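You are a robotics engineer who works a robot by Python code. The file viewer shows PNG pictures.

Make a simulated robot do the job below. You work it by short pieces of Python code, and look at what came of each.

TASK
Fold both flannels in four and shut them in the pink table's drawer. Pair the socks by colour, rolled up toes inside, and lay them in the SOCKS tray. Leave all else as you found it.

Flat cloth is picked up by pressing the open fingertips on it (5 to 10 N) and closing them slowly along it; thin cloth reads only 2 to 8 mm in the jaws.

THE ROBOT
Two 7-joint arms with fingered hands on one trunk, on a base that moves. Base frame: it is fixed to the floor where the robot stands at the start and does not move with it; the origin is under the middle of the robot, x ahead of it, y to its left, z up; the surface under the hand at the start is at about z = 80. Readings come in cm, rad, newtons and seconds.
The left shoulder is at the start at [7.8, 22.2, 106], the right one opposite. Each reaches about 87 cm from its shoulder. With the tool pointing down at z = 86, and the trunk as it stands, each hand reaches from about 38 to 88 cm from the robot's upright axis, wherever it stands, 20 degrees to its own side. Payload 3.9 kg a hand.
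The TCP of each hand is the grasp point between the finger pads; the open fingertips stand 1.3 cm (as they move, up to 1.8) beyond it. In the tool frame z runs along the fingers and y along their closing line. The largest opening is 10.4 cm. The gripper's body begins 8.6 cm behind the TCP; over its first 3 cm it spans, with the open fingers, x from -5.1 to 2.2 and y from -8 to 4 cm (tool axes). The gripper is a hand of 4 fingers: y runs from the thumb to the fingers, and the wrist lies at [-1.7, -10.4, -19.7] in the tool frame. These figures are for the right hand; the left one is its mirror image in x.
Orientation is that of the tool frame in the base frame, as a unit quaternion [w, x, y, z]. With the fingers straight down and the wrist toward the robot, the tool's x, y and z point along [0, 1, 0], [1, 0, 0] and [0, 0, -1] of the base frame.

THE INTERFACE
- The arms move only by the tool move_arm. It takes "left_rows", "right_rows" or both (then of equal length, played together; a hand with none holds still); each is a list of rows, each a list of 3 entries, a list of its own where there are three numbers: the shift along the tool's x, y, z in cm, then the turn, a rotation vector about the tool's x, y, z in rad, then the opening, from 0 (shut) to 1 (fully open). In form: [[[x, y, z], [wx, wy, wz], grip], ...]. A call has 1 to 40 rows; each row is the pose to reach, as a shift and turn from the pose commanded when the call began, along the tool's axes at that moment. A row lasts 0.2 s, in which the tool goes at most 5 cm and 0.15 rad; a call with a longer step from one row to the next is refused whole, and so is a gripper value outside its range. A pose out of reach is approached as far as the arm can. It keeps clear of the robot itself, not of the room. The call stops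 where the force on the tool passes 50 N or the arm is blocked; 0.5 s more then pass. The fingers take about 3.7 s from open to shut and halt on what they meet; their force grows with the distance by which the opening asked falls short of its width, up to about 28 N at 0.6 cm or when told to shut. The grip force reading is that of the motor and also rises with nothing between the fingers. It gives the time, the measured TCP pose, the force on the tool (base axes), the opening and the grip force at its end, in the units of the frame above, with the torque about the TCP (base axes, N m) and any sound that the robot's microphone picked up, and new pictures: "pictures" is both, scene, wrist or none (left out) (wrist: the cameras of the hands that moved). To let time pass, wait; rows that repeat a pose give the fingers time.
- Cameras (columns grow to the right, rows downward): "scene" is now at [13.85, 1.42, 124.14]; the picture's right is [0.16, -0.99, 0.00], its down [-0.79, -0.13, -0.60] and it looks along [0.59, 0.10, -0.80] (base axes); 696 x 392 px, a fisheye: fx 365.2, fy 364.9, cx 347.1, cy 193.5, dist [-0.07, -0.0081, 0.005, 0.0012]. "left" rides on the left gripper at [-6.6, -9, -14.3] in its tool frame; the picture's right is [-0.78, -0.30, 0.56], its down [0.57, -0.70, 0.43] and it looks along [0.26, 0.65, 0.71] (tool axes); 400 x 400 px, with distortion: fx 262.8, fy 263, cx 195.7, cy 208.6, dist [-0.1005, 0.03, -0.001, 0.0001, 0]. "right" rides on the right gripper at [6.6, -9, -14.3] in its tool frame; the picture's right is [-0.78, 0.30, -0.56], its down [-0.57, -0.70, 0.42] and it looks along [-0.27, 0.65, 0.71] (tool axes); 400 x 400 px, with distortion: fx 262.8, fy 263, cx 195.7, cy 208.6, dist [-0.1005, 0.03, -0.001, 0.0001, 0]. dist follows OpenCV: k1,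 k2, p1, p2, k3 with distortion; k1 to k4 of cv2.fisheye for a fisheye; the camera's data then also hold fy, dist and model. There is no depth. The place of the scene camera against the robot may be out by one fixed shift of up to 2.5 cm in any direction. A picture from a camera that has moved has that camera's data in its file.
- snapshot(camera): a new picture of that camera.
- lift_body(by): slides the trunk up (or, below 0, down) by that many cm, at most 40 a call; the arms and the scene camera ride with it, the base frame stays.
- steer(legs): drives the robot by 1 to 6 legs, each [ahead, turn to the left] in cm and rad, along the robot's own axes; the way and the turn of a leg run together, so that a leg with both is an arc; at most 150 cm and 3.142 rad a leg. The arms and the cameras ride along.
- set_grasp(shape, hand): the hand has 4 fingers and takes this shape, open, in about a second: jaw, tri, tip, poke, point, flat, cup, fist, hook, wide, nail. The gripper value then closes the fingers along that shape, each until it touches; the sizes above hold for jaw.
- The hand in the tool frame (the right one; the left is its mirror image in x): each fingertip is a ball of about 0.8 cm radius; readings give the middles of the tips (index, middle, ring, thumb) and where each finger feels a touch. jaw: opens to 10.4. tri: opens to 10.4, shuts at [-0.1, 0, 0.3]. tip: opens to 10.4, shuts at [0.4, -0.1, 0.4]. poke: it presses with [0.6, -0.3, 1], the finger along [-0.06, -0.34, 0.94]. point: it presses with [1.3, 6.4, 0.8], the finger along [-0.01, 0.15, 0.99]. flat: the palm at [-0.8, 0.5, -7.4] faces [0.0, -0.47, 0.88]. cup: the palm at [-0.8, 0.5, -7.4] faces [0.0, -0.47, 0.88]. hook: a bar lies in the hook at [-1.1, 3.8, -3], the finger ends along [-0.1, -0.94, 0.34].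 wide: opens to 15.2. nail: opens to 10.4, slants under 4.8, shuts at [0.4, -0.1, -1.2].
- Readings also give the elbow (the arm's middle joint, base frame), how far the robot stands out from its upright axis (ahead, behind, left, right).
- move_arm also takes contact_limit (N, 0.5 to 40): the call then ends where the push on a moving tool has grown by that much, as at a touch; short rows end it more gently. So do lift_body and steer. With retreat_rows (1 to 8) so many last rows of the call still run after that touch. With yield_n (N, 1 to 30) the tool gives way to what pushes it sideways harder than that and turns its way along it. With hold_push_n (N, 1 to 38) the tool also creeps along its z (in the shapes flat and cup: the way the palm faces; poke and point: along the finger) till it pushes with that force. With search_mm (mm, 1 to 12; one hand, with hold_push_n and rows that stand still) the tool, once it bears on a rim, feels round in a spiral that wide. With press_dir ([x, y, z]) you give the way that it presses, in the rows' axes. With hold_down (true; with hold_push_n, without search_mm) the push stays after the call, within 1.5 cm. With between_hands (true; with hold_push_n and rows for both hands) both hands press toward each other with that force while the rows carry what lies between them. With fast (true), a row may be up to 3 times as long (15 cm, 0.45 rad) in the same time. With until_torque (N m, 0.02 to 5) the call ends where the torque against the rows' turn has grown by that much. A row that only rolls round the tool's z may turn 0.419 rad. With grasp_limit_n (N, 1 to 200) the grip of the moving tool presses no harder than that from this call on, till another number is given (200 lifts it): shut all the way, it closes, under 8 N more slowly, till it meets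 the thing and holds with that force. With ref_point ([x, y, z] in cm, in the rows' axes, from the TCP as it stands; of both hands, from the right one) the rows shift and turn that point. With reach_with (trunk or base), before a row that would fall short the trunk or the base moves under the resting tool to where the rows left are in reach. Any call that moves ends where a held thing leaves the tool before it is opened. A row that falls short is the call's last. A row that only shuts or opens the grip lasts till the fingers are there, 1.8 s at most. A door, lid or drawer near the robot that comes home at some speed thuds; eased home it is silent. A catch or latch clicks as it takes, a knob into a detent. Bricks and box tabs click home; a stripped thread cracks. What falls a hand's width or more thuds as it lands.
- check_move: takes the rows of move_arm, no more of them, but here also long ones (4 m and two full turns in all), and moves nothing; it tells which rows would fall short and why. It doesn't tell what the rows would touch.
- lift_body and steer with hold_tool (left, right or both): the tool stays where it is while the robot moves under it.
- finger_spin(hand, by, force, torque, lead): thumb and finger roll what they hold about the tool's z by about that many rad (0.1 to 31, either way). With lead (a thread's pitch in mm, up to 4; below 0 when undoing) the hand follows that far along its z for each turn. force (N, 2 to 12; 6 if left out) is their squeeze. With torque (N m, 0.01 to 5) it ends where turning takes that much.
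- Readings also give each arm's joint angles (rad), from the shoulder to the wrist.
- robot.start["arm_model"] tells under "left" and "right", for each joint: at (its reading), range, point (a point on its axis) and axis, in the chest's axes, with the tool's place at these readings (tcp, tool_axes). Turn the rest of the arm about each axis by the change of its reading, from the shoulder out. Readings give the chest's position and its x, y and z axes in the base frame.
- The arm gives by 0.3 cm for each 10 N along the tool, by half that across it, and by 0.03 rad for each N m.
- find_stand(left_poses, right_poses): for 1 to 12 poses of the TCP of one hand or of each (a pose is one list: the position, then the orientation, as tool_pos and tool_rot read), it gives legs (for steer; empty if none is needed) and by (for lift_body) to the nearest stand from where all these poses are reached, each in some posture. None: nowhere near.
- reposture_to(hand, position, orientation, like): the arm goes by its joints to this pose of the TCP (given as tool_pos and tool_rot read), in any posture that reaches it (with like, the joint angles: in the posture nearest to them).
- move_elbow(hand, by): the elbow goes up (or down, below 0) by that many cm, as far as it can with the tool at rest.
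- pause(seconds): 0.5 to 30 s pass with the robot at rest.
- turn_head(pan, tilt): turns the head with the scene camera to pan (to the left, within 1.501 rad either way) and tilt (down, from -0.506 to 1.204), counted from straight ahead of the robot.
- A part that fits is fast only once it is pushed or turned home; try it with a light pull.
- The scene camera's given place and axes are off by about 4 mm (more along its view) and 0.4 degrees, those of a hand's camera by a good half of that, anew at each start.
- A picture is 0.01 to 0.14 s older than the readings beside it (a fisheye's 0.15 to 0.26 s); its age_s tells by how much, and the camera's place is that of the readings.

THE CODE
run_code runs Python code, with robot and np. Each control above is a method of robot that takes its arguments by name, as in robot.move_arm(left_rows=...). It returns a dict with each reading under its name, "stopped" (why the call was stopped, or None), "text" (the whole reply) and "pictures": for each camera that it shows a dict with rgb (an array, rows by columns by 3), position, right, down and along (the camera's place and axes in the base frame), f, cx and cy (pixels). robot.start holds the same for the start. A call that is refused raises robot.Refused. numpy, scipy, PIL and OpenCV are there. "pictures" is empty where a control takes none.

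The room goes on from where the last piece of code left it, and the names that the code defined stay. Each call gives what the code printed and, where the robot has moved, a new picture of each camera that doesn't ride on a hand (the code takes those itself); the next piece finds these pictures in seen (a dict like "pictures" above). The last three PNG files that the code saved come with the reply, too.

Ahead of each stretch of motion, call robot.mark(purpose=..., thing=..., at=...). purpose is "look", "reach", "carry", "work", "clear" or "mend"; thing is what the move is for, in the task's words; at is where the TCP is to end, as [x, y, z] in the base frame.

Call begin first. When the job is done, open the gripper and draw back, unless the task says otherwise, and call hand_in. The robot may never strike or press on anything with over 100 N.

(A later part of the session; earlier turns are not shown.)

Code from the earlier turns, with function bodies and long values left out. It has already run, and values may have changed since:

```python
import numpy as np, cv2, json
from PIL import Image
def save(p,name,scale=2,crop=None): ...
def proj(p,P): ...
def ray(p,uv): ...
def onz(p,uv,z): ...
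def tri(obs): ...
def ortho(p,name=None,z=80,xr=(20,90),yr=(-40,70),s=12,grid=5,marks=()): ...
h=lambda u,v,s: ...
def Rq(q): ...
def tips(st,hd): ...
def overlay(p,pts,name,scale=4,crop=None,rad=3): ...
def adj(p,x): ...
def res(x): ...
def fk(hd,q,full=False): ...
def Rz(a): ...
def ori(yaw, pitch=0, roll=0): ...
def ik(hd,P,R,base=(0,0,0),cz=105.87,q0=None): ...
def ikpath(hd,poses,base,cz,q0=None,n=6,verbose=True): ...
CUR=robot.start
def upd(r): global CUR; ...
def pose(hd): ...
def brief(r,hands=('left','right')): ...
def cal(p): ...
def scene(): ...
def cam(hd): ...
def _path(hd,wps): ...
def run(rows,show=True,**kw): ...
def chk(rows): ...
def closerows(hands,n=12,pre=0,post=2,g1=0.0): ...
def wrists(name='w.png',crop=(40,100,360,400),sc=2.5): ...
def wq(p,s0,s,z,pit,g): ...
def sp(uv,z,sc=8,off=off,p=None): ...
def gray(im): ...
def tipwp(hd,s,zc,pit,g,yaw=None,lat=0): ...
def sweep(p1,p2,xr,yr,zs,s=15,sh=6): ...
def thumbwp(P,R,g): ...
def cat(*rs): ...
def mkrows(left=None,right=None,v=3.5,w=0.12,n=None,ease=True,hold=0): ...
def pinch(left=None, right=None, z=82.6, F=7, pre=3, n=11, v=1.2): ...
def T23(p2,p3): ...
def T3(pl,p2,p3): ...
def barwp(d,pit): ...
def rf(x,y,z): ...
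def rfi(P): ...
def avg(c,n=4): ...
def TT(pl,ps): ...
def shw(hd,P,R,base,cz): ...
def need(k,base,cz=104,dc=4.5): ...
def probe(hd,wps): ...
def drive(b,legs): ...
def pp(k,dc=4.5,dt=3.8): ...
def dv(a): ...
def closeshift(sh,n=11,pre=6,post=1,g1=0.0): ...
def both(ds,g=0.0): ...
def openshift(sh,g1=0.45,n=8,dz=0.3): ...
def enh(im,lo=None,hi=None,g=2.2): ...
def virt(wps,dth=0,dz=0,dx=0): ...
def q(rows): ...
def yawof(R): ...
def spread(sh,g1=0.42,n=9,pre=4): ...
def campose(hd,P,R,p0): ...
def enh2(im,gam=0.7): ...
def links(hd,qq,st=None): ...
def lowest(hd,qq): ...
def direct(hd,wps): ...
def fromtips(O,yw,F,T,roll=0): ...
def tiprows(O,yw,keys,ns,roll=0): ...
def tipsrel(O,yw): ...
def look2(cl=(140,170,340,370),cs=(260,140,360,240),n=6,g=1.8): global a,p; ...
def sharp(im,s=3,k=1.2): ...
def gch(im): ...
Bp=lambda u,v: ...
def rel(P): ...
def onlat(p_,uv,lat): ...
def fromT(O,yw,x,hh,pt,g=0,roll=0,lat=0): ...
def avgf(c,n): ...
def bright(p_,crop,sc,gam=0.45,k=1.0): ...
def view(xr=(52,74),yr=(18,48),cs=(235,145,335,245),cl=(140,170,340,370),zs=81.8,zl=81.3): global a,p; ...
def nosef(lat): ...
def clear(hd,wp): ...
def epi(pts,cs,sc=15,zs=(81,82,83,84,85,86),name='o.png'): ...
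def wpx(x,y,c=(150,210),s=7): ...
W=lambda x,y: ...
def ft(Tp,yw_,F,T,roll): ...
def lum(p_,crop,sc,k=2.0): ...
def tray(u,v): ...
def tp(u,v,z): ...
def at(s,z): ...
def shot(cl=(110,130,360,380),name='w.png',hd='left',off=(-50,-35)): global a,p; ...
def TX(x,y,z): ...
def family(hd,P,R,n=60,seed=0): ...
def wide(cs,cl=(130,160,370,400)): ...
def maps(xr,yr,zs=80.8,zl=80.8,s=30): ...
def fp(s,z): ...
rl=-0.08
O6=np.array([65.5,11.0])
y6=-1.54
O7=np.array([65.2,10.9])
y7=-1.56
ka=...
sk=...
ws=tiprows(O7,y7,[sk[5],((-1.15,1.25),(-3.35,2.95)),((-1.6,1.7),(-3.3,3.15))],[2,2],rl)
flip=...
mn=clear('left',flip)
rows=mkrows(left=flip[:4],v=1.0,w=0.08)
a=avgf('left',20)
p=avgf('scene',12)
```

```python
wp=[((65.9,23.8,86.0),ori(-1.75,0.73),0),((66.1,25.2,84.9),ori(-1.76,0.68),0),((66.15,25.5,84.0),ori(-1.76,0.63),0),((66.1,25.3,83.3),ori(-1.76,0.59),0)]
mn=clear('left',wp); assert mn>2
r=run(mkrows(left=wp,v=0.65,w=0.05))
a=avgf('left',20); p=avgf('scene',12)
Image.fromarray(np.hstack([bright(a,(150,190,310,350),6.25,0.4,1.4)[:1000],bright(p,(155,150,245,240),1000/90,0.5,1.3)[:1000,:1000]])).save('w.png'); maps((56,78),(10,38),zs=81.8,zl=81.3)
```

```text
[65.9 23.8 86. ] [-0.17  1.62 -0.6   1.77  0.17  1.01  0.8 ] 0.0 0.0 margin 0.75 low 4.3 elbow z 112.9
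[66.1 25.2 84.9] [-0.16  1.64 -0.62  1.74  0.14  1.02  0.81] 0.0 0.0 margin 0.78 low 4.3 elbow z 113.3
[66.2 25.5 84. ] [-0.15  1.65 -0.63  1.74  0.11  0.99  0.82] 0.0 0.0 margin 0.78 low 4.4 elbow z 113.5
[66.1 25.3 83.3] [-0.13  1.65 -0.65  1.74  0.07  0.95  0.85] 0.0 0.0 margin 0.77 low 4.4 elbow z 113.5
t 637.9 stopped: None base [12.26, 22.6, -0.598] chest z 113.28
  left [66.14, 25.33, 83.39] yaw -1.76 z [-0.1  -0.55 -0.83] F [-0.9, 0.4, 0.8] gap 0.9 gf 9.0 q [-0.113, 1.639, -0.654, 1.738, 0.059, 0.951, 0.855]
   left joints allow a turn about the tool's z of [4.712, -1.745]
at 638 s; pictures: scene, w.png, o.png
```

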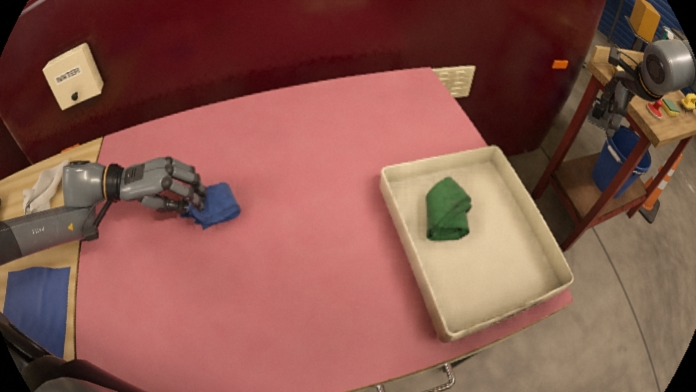

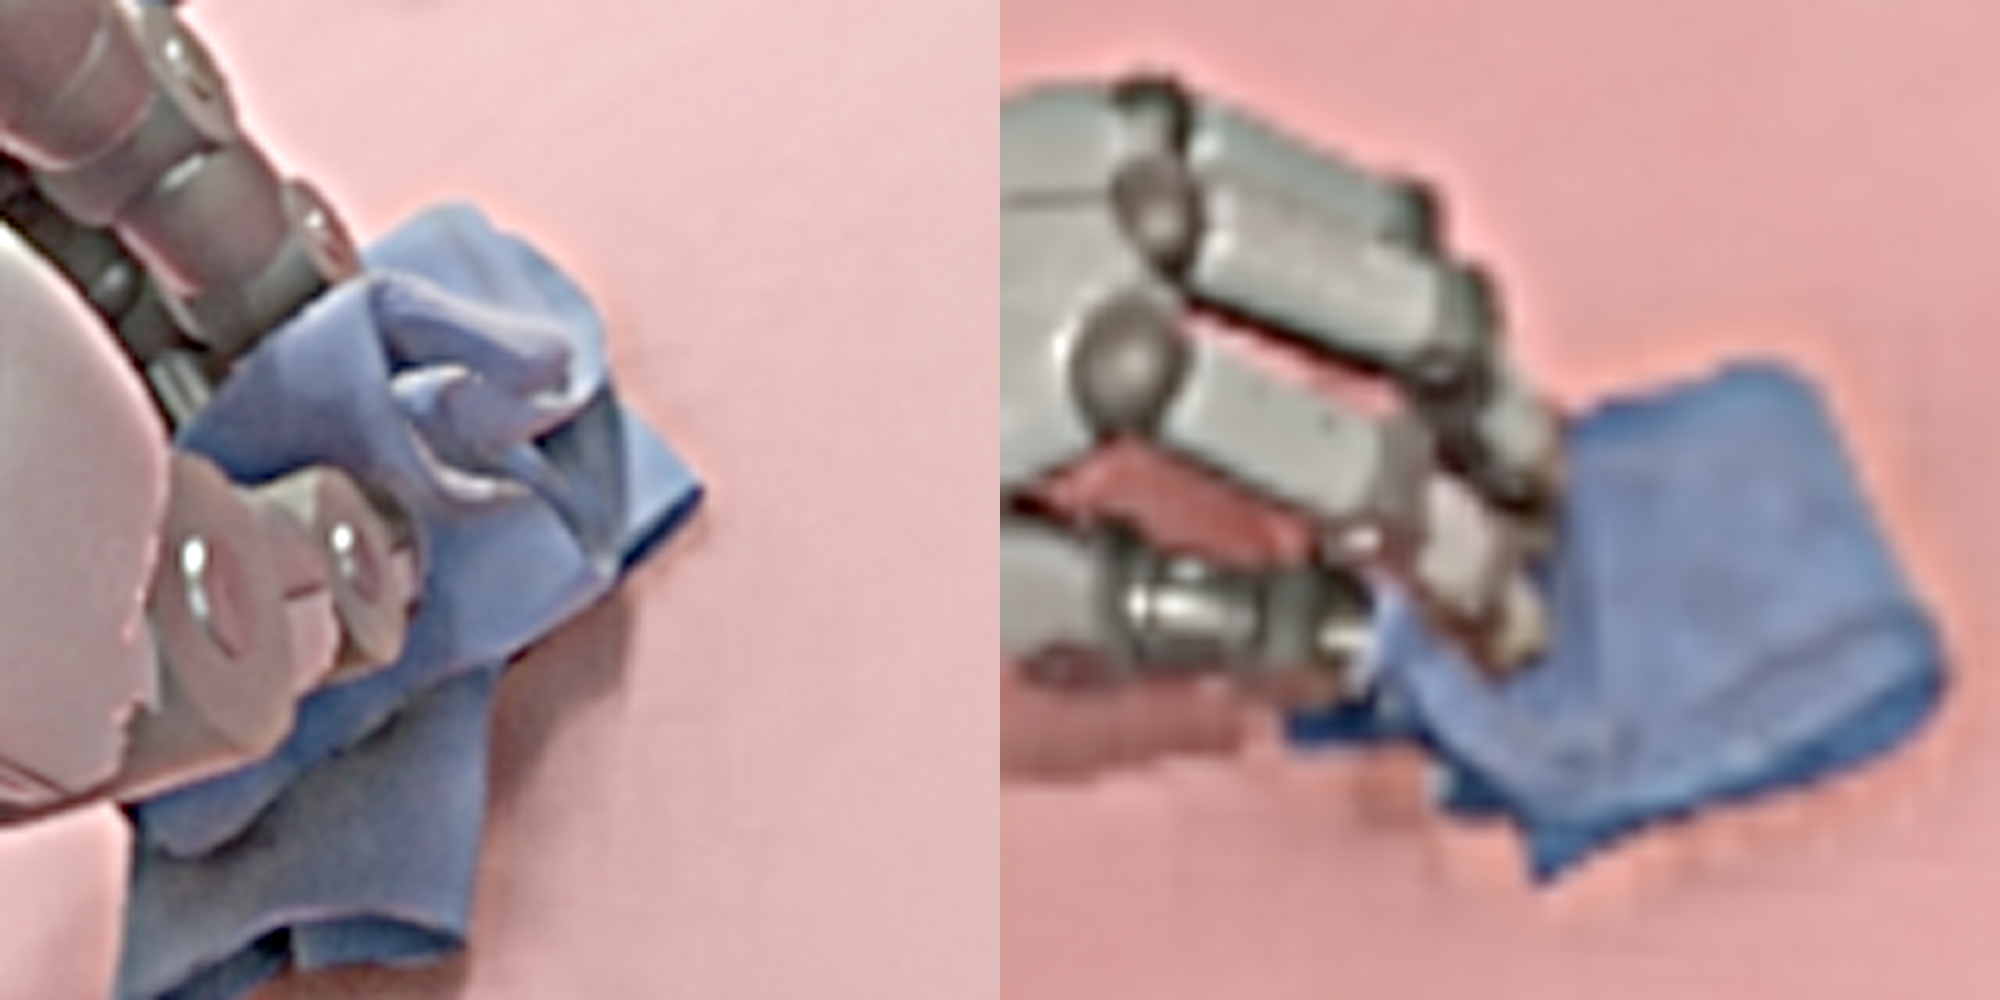

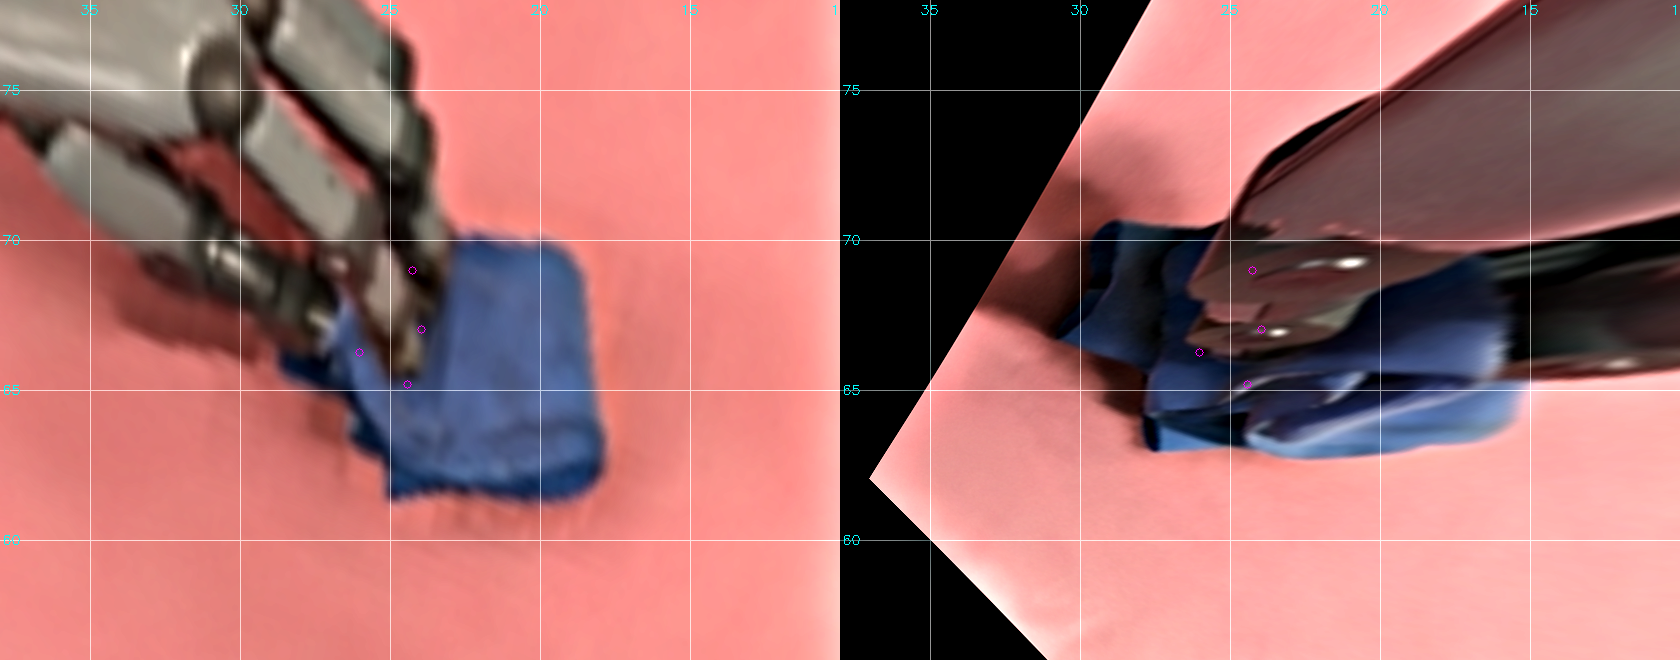

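```python
base=CUR['robot x, y, heading']; cz=CUR['chest position'][2]; print(CUR['left_elbow'])
def swivel(hd,P,R,q0,targets):
    out=[]; qq=np.array(q0); qq,e,er,m=ik(hd,P,R,base,cz,qq)
    for it in range(60):
        pts,axs,tcp=links(hd,qq); out.append((round(pts[3][2],1),qq.round(2),m,lowest(hd,qq)[0],lowest(hd,qq)[1]))
        p_,r_,pp,ax=fk(hd,qq,True); J=np.vstack([np.cross(ax,p_-pp).T/30,ax.T]); nv=np.linalg.svd(J)[2][-1]
        z1=links(hd,qq+0.02*nv)[0][3][2]-pts[3][2]
        qq,e,er,m=ik(hd,P,R,base,cz,qq+0.12*nv*np.sign(z1))
        if m<0.05 or e>0.1: break
    return out
for P_,R_ in (((65.8,22.5,86.2),ori(-1.72,1.0)),((66.1,25.3,84.6),ori(-1.72,0.92))):
    o=swivel('left',P_,R_,CUR['left_joint angles'],None)
    for x in o[::4]: print(x)
    print()
```

```text
[47.69, 60.8, 113.21]
(np.float64(107.3), array([-0.14,  1.43, -0.62,  1.67,  0.25,  1.16,  0.71]), 0.84, np.float64(-0.9), array([-0.76,  0.07, -0.65]))
(np.float64(110.9), array([ 0.07,  1.57, -0.94,  1.72,  0.44,  1.19,  0.56]), 0.79, np.float64(-0.1), array([-0.84,  0.09, -0.53]))
(np.float64(113.2), array([ 0.35,  1.63, -1.29,  1.76,  0.55,  1.23,  0.47]), 0.76, np.float64(0.5), array([-0.89,  0.1 , -0.45]))
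(np.float64(114.8), array([ 0.66,  1.66, -1.65,  1.77,  0.63,  1.27,  0.41]), 0.73, np.float64(1.0), array([-0.91,  0.11, -0.39]))
(np.float64(116.3), array([ 0.96,  1.64, -2.  ,  1.78,  0.7 ,  1.32,  0.35]), 0.56, np.float64(1.5), array([-0.93,  0.11, -0.34]))
(np.float64(117.8), array([ 1.25,  1.6 , -2.36,  1.78,  0.78,  1.37,  0.28]), 0.21, np.float64(2.1), array([-0.95,  0.12, -0.28]))

(np.float64(108.7), array([-0.17,  1.48, -0.63,  1.64,  0.23,  1.18,  0.7 ]), 0.83, np.float64(-0.8), array([-0.75,  0.12, -0.65]))
(np.float64(111.9), array([ 0.05,  1.6 , -0.96,  1.69,  0.4 ,  1.21,  0.57]), 0.8, np.float64(0.0), array([-0.83,  0.13, -0.54]))
(np.float64(113.9), array([ 0.34,  1.66, -1.31,  1.72,  0.51,  1.24,  0.49]), 0.77, np.float64(0.6), array([-0.87,  0.13, -0.47]))
(np.float64(115.4), array([ 0.64,  1.68, -1.67,  1.74,  0.58,  1.27,  0.42]), 0.74, np.float64(1.0), array([-0.9 ,  0.14, -0.41]))
(np.float64(116.7), array([ 0.95,  1.67, -2.03,  1.74,  0.64,  1.31,  0.37]), 0.54, np.float64(1.5), array([-0.92,  0.14, -0.36]))
(np.float64(118.0), array([ 1.24,  1.63, -2.38,  1.74,  0.73,  1.36,  0.3 ]), 0.18, np.float64(2.0), array([-0.94,  0.14, -0.3 ]))
at 638 s; pictures: none, as the robot has not moved
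```

```python
back=[((66.0,24.3,85.0),ori(-1.75,0.68),0),((65.7,22.0,86.8),ori(-1.72,0.78),0),((65.45,19.8,86.9),ori(-1.69,0.84),0)]
fwd=[((65.45,19.9,85.9),ori(-1.69,0.83),0),((65.7,22.0,85.35),ori(-1.72,0.8),0),((65.95,24.0,84.4),ori(-1.75,0.75),0),((66.1,25.3,83.5),ori(-1.76,0.68),0)]
mn=clear('left',back+fwd); print(q(direct('left',back+fwd)))
assert mn>1.7
robot.mark(purpose='mend',thing='blue socks: lay the last turn again',at=[66.1,25.3,83.5])
r=run(mkrows(left=back,v=0.9,w=0.06)); print(lowest('left',CUR['left_joint angles']))
a=avgf('left',20); p=avgf('scene',12)
Image.fromarray(np.hstack([bright(a,(130,180,330,380),5,0.4,1.3),bright(p,(170,135,270,235),10,0.5,1.3)[:1000]])).save('w.png'); maps((56,78),(8,36),zs=81.3,zl=81.3)
```

```text
[66.  24.3 85. ] [-0.16  1.63 -0.61  1.76  0.14  0.99  0.81] 0.0 0.0 margin 0.75 low 4.3 elbow z 113.1
[65.7 22.  86.8] [-0.18  1.59 -0.57  1.81  0.21  0.97  0.78] 0.01 0.0 margin 0.71 low 4.1 elbow z 112.1
[65.4 19.8 86.9] [-0.16  1.52 -0.57  1.83  0.22  0.92  0.76] 0.0 0.0 margin 0.69 low 3.0 elbow z 110.1
[65.4 19.9 85.9] [-0.15  1.5  -0.59  1.81  0.21  0.92  0.76] 0.0 0.0 margin 0.71 low 2.2 elbow z 109.5
[65.7 22.  85.4] [-0.15  1.54 -0.61  1.76  0.18  0.98  0.77] 0.0 0.0 margin 0.75 low 2.3 elbow z 110.4
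[66.  24.  84.4] [-0.14  1.56 -0.64  1.71  0.14  1.03  0.79] 0.0 0.0 margin 0.8 low 2.3 elbow z 111.1
[66.1 25.3 83.5] [-0.14  1.6  -0.65  1.7   0.11  1.02  0.8 ] 0.0 0.0 margin 0.81 low 2.9 elbow z 112.0
OK
t 640.7 stopped: None base [12.26, 22.6, -0.598] chest z 113.33
  left [65.49, 19.79, 86.83] yaw -1.69 z [-0.09 -0.73 -0.67] F [-0.8, 0.4, 0.1] gap 0.9 gf 9.0 q [-0.124, 1.531, -0.606, 1.831, 0.237, 0.906, 0.756]
   left joints allow a turn about the tool's z of [4.538, -3.491]
(np.float64(3.2), array([-0.72,  0.15, -0.68]), np.float64(110.3))
at 641 s; pictures: scene, w.png, o.png
```

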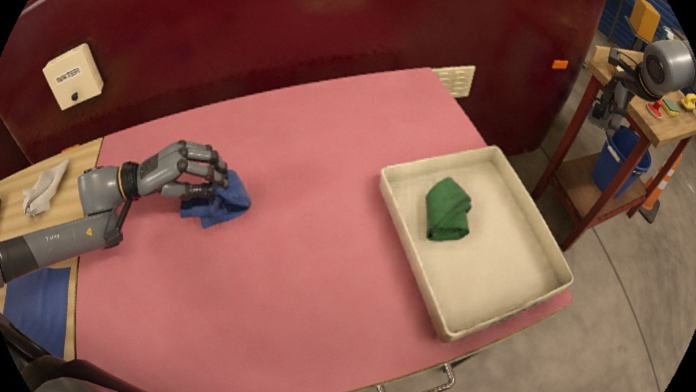

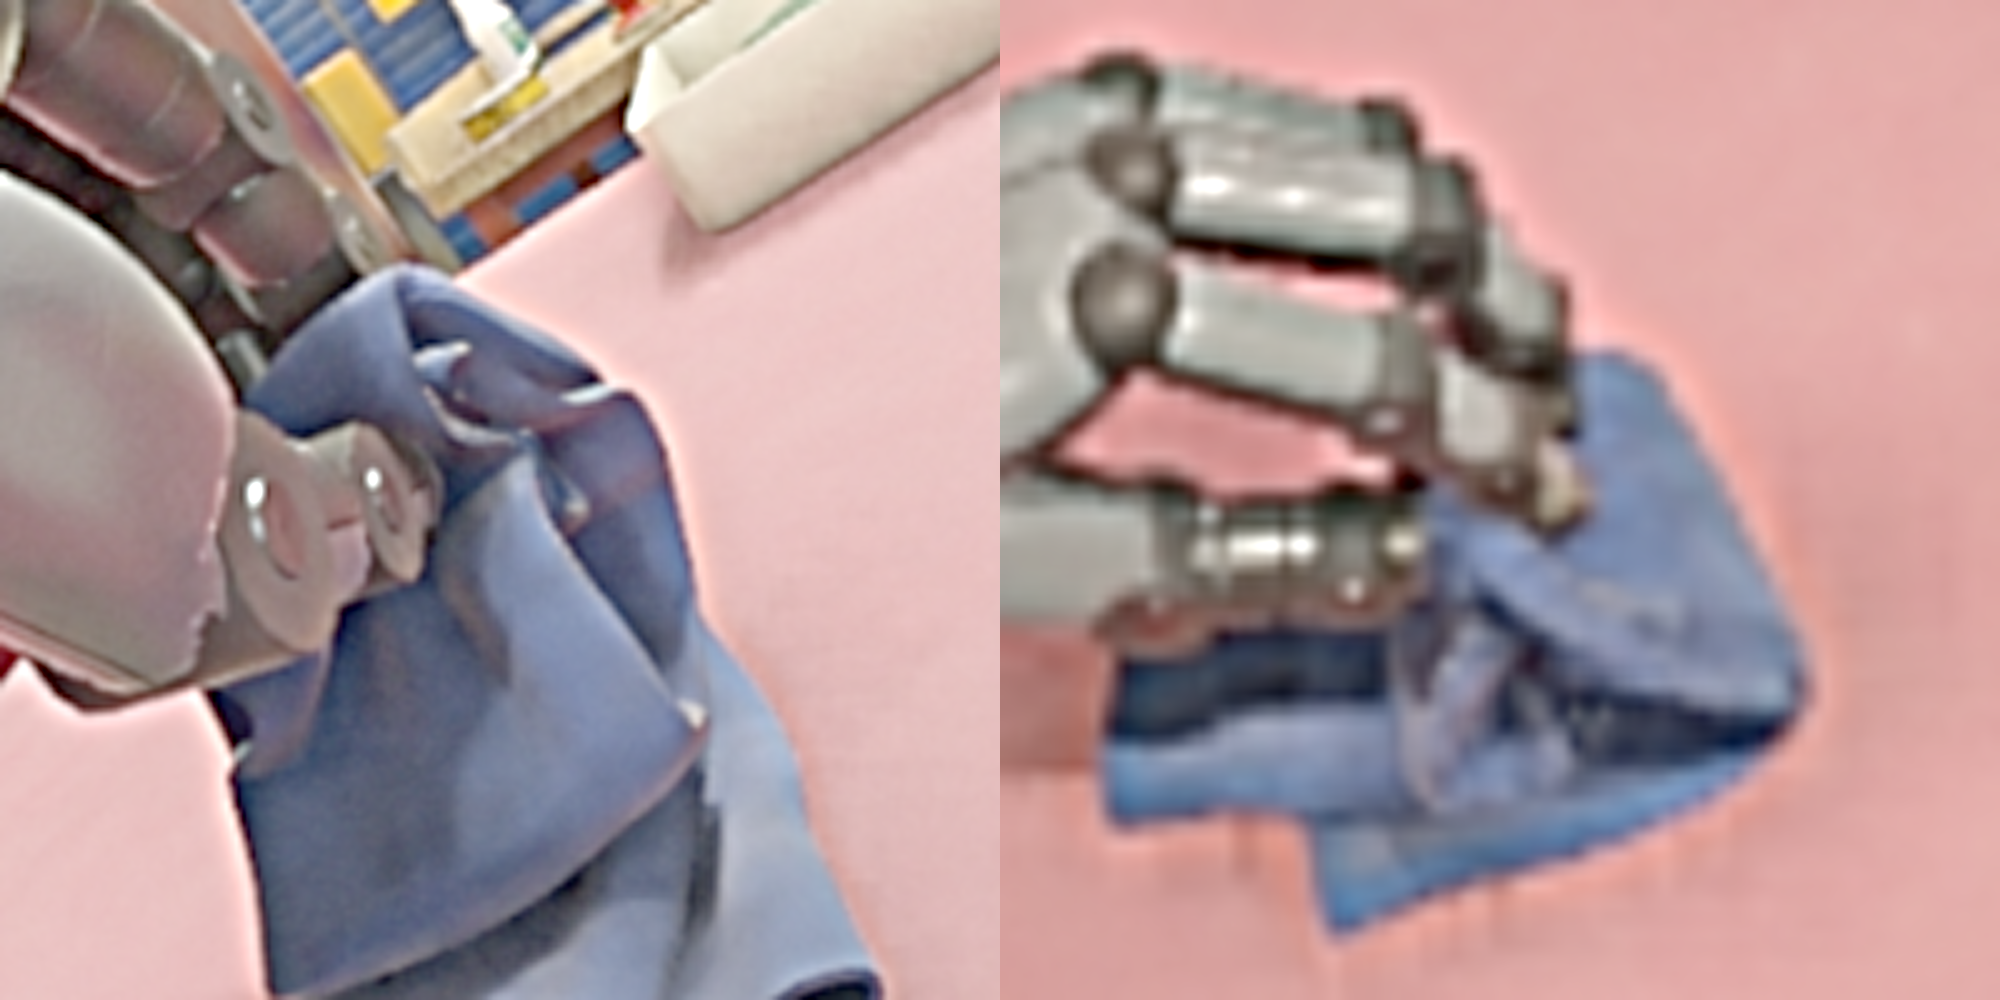

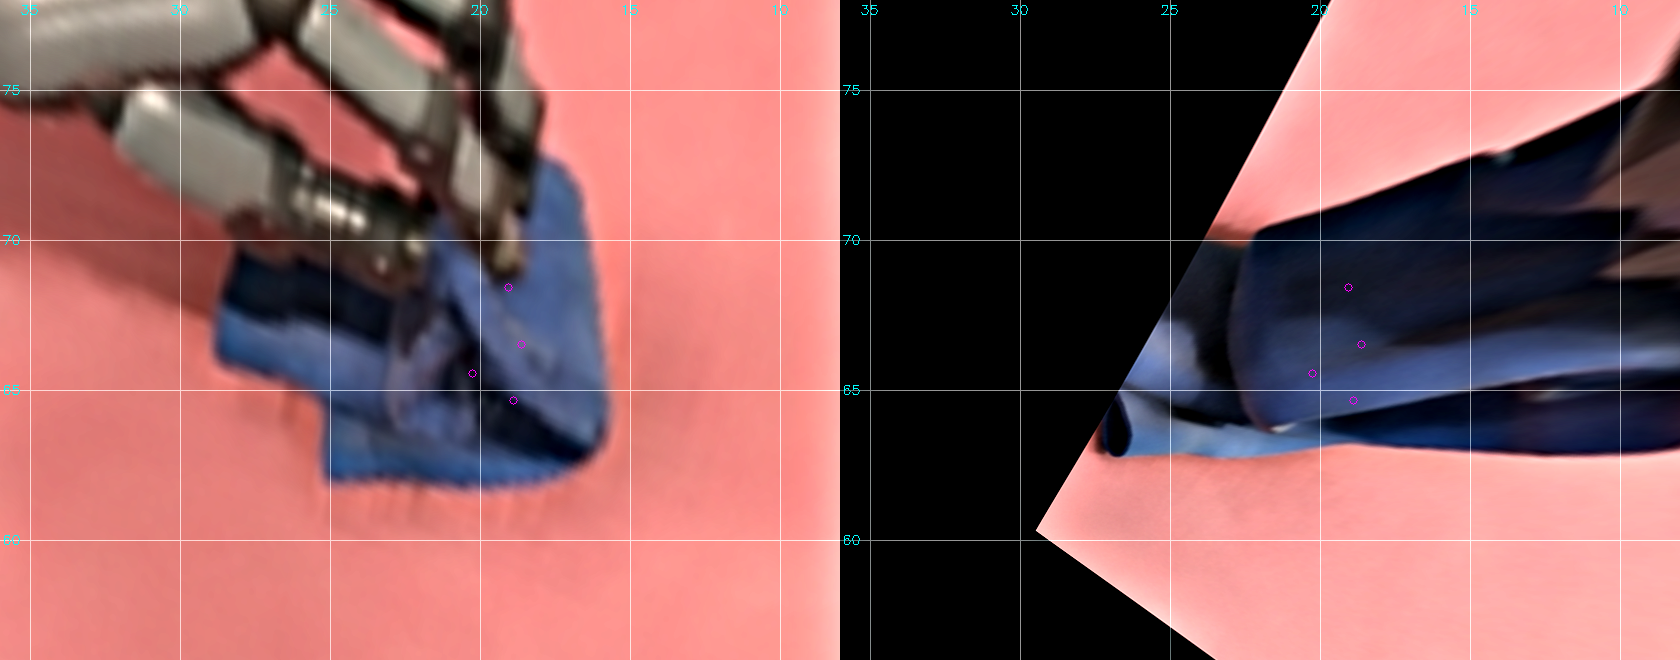

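```python
wp=[((65.45,19.2,87.7),ori(-1.68,0.87),0),((65.4,18.8,88.3),ori(-1.68,0.9),0)]
mn=clear('left',wp); assert mn>2
r=run(mkrows(left=wp,v=0.6,w=0.05))
a=avgf('left',20); p=avgf('scene',16)
Image.fromarray(np.hstack([bright(a,(140,200,340,400),5,0.4,1.3),bright(p,(180,150,260,230),12.5,0.45,1.5)[:1000]])).save('w.png'); maps((56,78),(8,36),zs=81.3,zl=81.3)
```

```text
[65.4 19.2 87.7] [-0.15  1.53 -0.58  1.85  0.27  0.92  0.73] 0.0 0.0 margin 0.67 low 3.3 elbow z 110.2
[65.4 18.8 88.3] [-0.15  1.51 -0.57  1.85  0.28  0.93  0.72] 0.0 0.0 margin 0.66 low 3.3 elbow z 109.9
t 642.0 stopped: None base [12.26, 22.6, -0.598] chest z 113.33
  left [65.36, 18.76, 88.29] yaw -1.68 z [-0.09 -0.78 -0.62] F [-0.9, 0.6, 0.0] gap 0.9 gf 9.4 q [-0.127, 1.501, -0.583, 1.84, 0.264, 0.927, 0.738]
   left joints allow a turn about the tool's z of [4.363, -3.491]
at 642 s; pictures: scene, w.png, o.png
```

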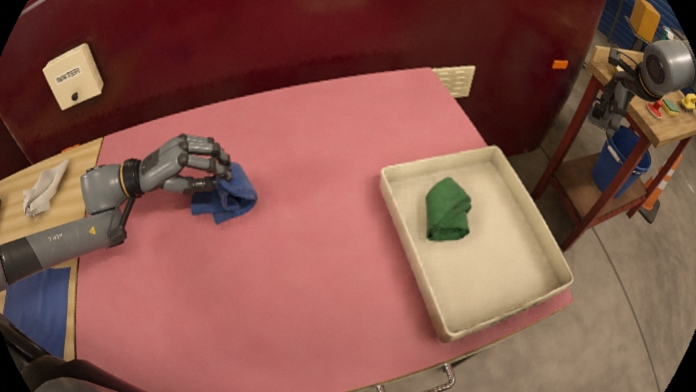

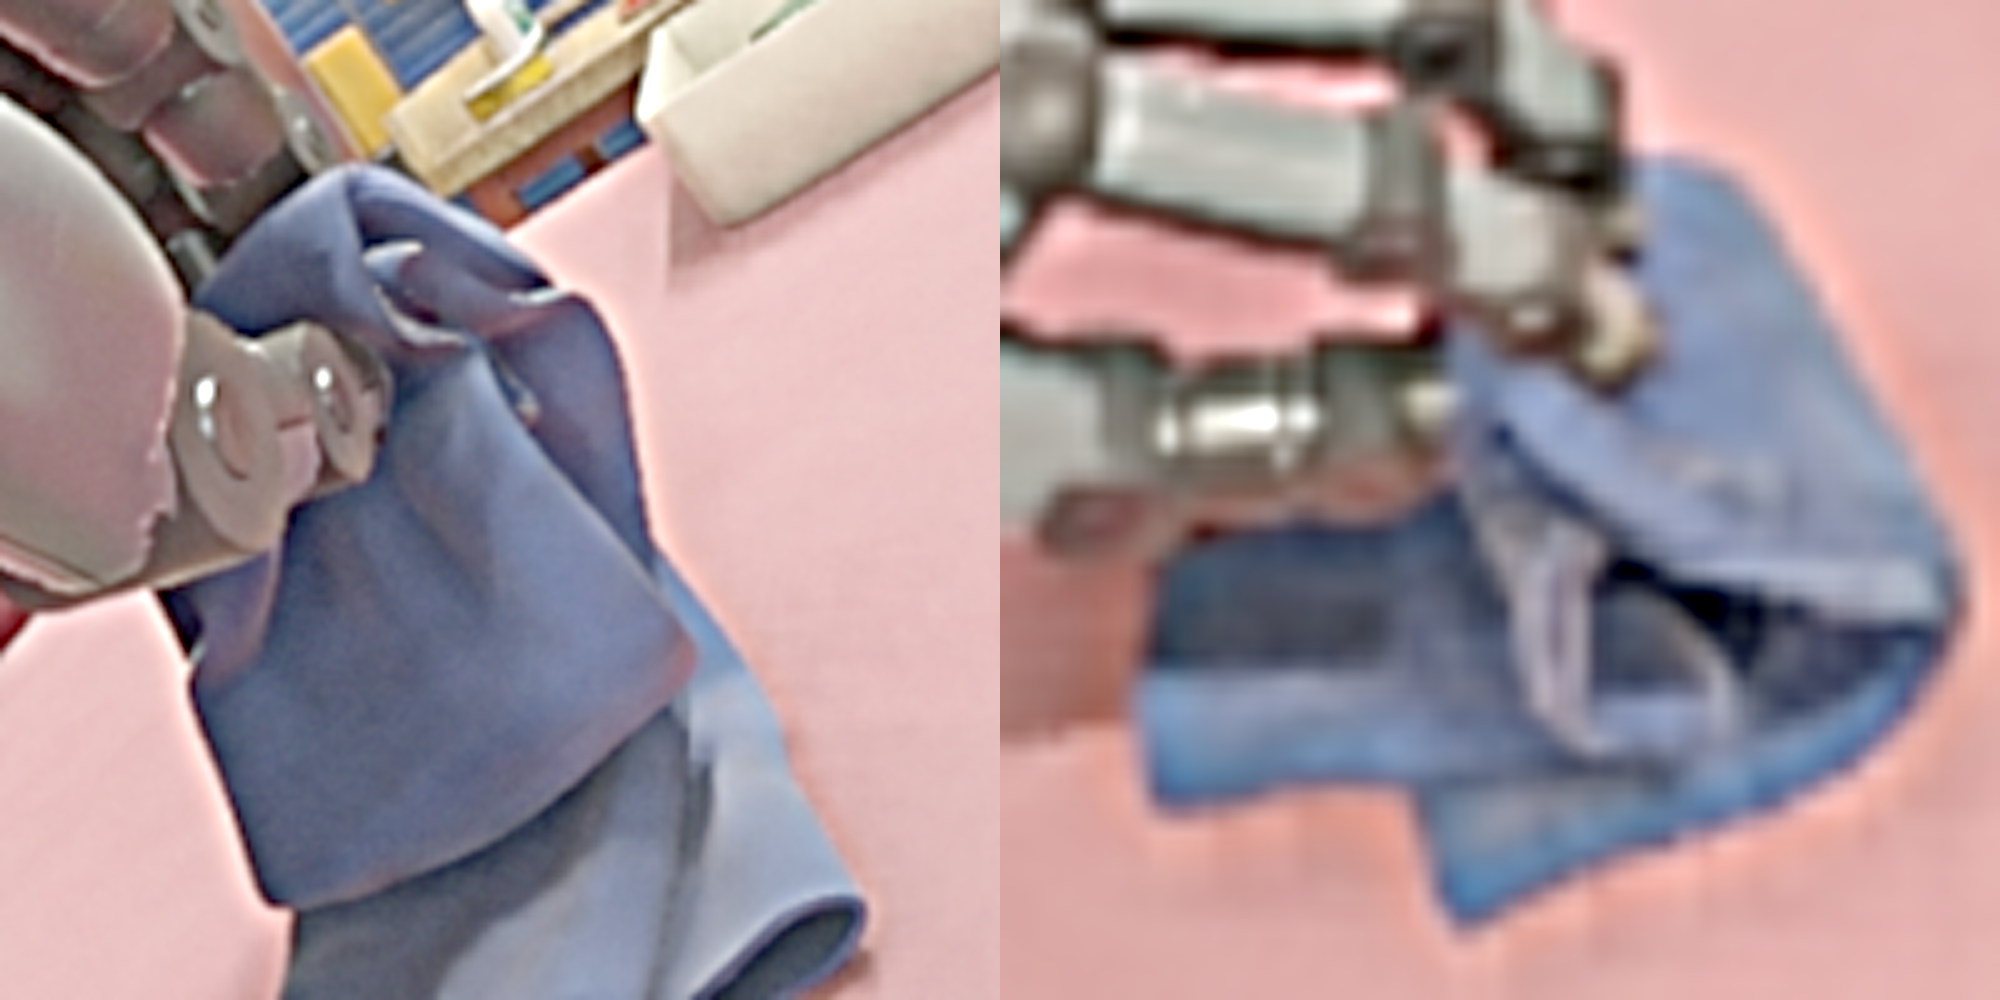

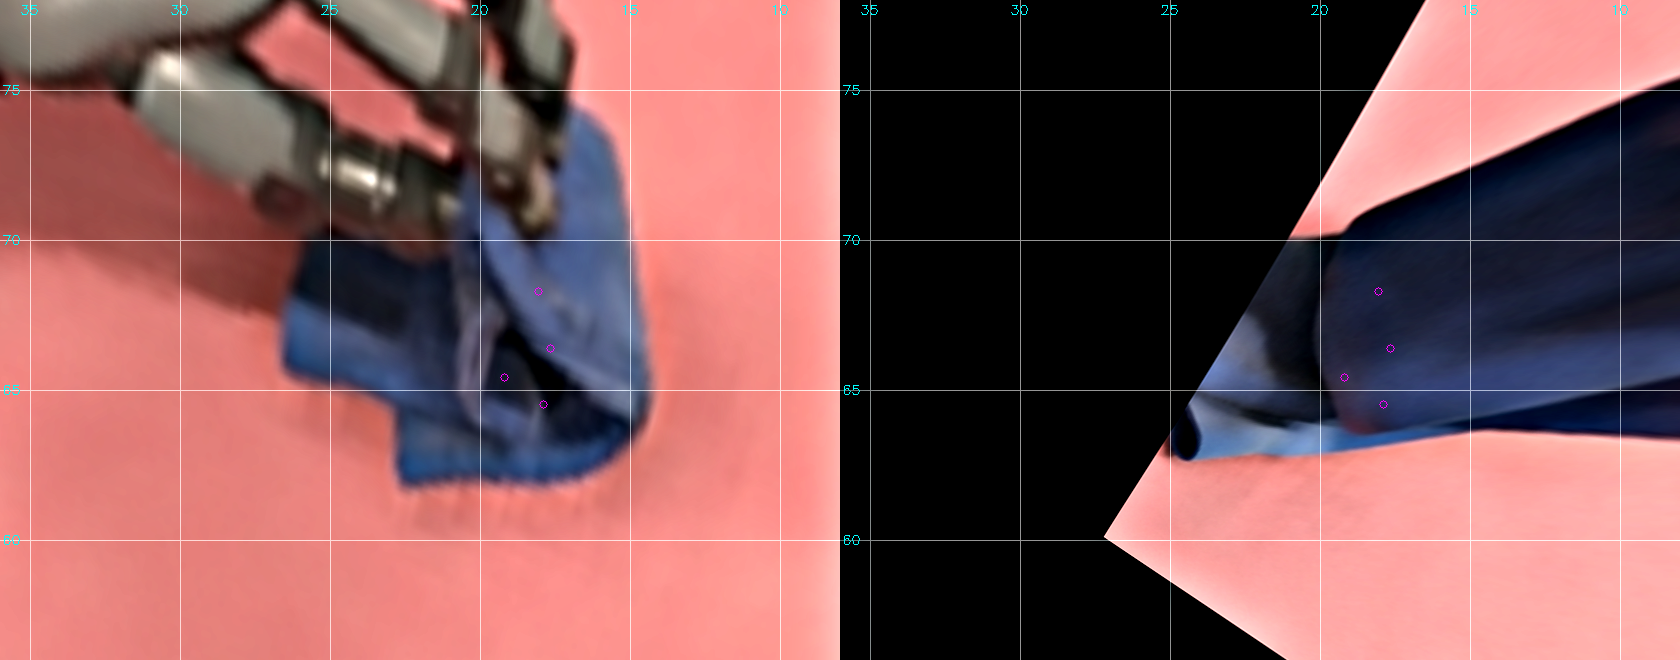

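```python
fwd=[((65.45,19.6,87.6),ori(-1.68,0.89),0),((65.6,21.5,87.0),ori(-1.70,0.86),0),((65.8,23.3,85.9),ori(-1.72,0.82),0),((65.95,24.5,84.6),ori(-1.73,0.75),0),((66.0,24.6,83.6),ori(-1.73,0.67),0)]
mn=clear('left',fwd); assert mn>1.9
robot.mark(purpose='work',thing='blue socks: last turn of the roll',at=[66.0,24.6,83.6])
r=run(mkrows(left=fwd,v=0.7,w=0.05))
a=avgf('left',20); p=avgf('scene',16)
Image.fromarray(np.hstack([bright(a,(150,190,310,350),6.25,0.4,1.4)[:1000],bright(p,(170,160,250,240),12.5,0.45,1.5)[:1000]])).save('w.png'); maps((56,78),(8,36),zs=81.8,zl=81.3)
```

```text
[65.4 19.6 87.6] [-0.16  1.52 -0.57  1.83  0.27  0.94  0.72] 0.0 0.0 margin 0.68 low 2.8 elbow z 109.9
[65.6 21.5 87. ] [-0.18  1.55 -0.58  1.8   0.26  0.99  0.73] 0.0 0.0 margin 0.71 low 2.8 elbow z 110.9
[65.8 23.3 85.9] [-0.18  1.57 -0.61  1.76  0.23  1.04  0.74] 0.0 0.0 margin 0.76 low 2.5 elbow z 111.4
[66.  24.5 84.6] [-0.17  1.59 -0.63  1.74  0.19  1.02  0.75] 0.0 0.0 margin 0.78 low 2.7 elbow z 112.0
[66.  24.6 83.6] [-0.15  1.62 -0.65  1.75  0.15  0.97  0.78] 0.0 0.0 margin 0.76 low 3.3 elbow z 112.6
t 645.8 stopped: None base [12.26, 22.6, -0.598] chest z 113.33
  left [66.02, 24.62, 83.62] yaw -1.73 z [-0.09 -0.62 -0.78] F [-0.9, 0.2, 0.1] gap 0.9 gf 9.5 q [-0.143, 1.607, -0.648, 1.751, 0.145, 0.956, 0.784]
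   left joints allow a turn about the tool's z of [4.538, -1.047]
at 646 s; pictures: scene, w.png, o.png
```

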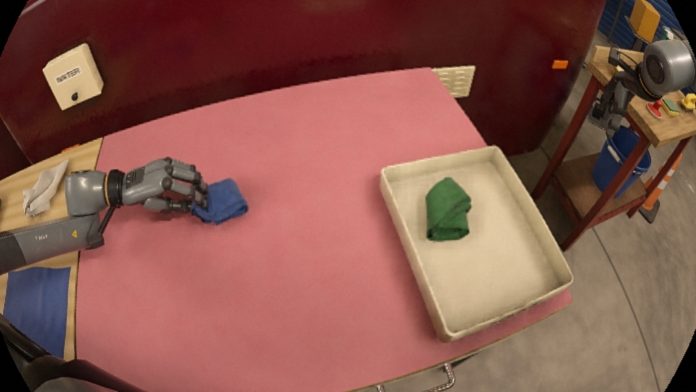

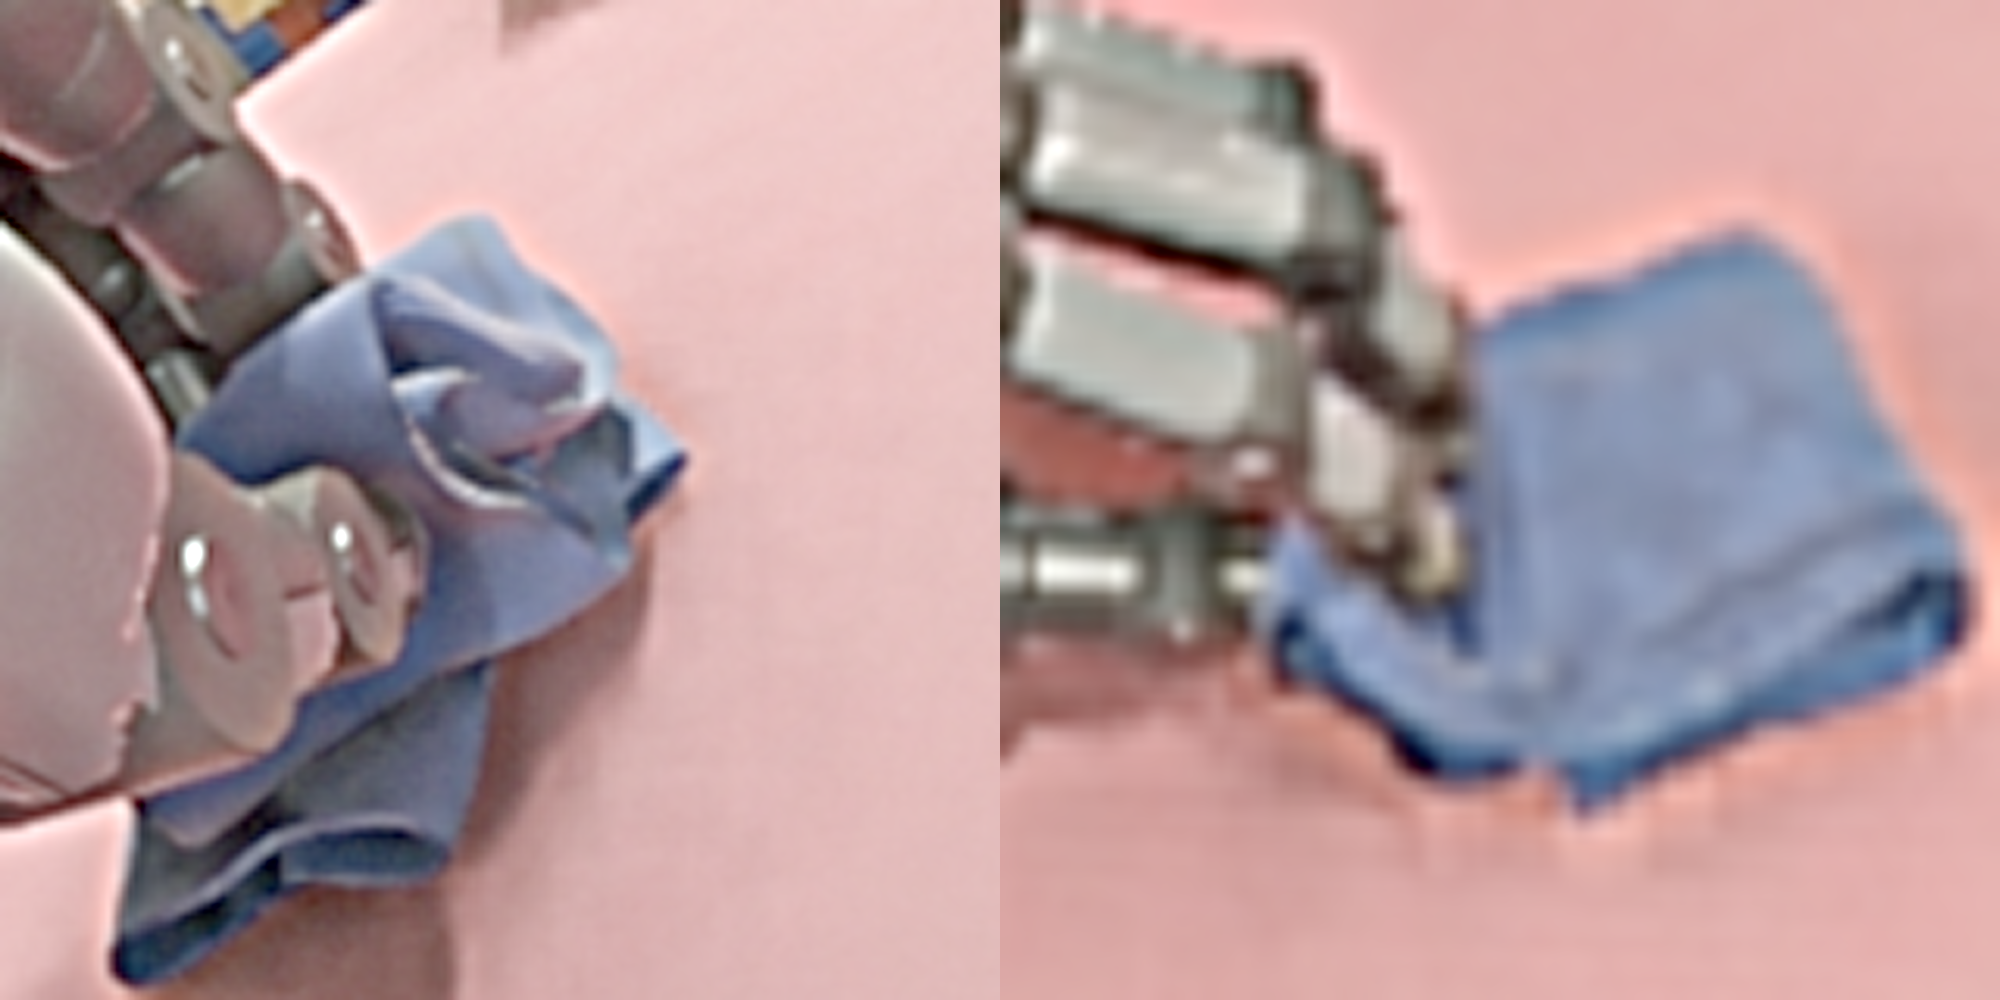

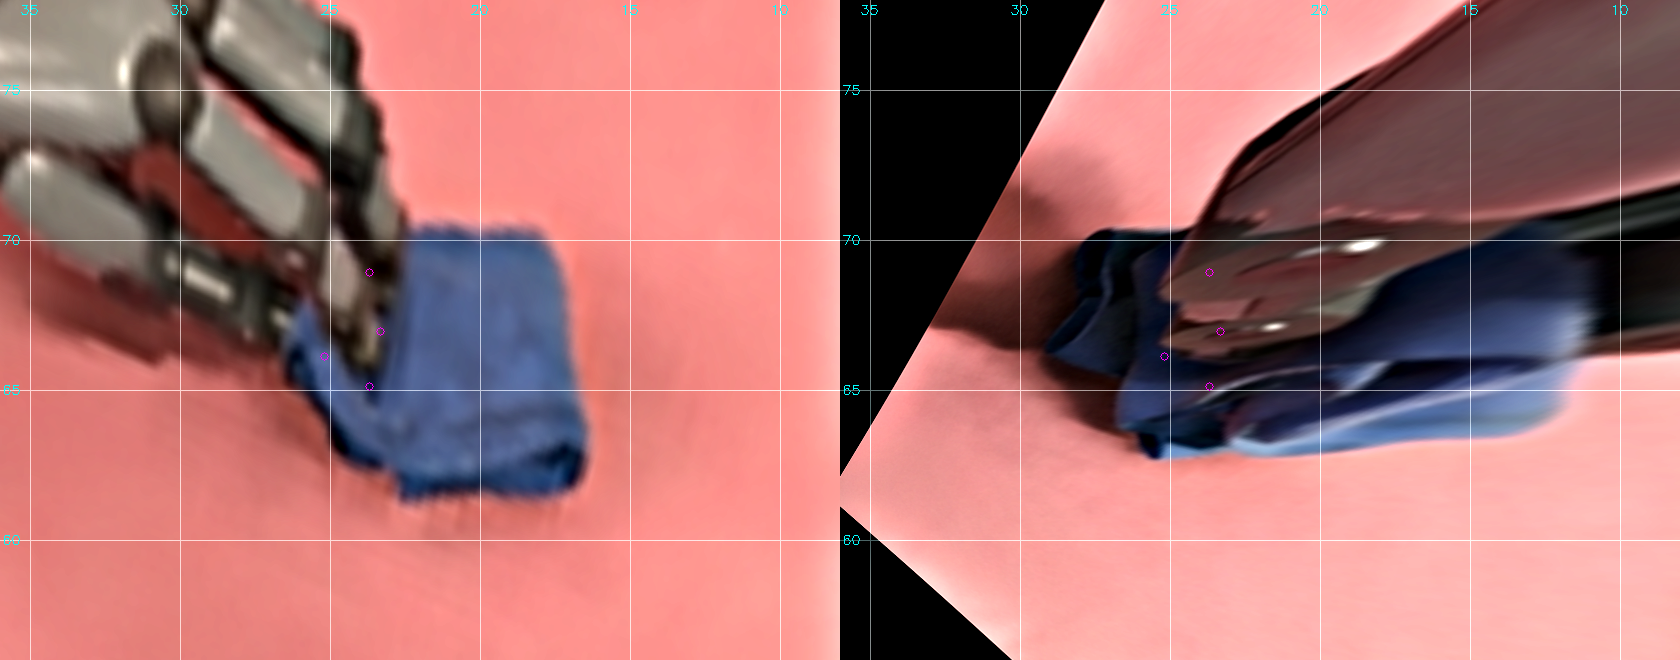

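```python
y8=-1.73; O8=np.array(CUR['left_tool_pos'][:2]); print(tipsrel(O8,y8))
rk=[((1.0,3.7),(-0.5,2.6)),((1.0,3.6),(-0.9,2.6)),((0.95,3.45),(-2.3,2.6)),((0.8,3.4),(-4.0,2.6)),((0.8,4.7),(-4.3,3.0))]
ws=tiprows(O8,y8,rk,[2,4,3,2])
rows=direct('left',ws); print(q(rows))
robot.mark(purpose='clear',thing='rolled blue socks',at=ws[-1][0].round(1).tolist())
r=run(rows); print(tipsrel(O8,y8))
a=avgf('left',20); p=avgf('scene',16)
Image.fromarray(np.hstack([bright(a,(150,180,330,360),1000/180,0.45,1.4)[:1000,:1000],bright(p,(170,160,250,240),12.5,0.45,1.5)[:1000]])).save('w.png'); maps((56,78),(8,36),zs=81.8,zl=81.8)
```

```text
[[1.05, -0.73, 3.72], [1.12, 1.15, 3.94], [0.45, 3.01, 3.85], [-0.59, 0.01, 2.75]]
OK
t 648.7 stopped: None base [12.26, 22.6, -0.598] chest z 113.33
  left [66.38, 26.47, 84.39] yaw -1.73 z [-0.05 -0.31 -0.95] F [-0.8, 0.0, 0.1] gap 3.66 gf 0.0 q [-0.037, 1.859, -0.719, 1.876, -0.012, 0.763, 1.021]
   left joints allow a turn about the tool's z of [5.061, -0.524]
[[0.76, -0.86, 4.68], [0.74, 1.16, 4.61], [0.64, 3.23, 5.09], [-4.32, 0.01, 3.1]]
at 649 s; pictures: scene, w.png, o.png
```

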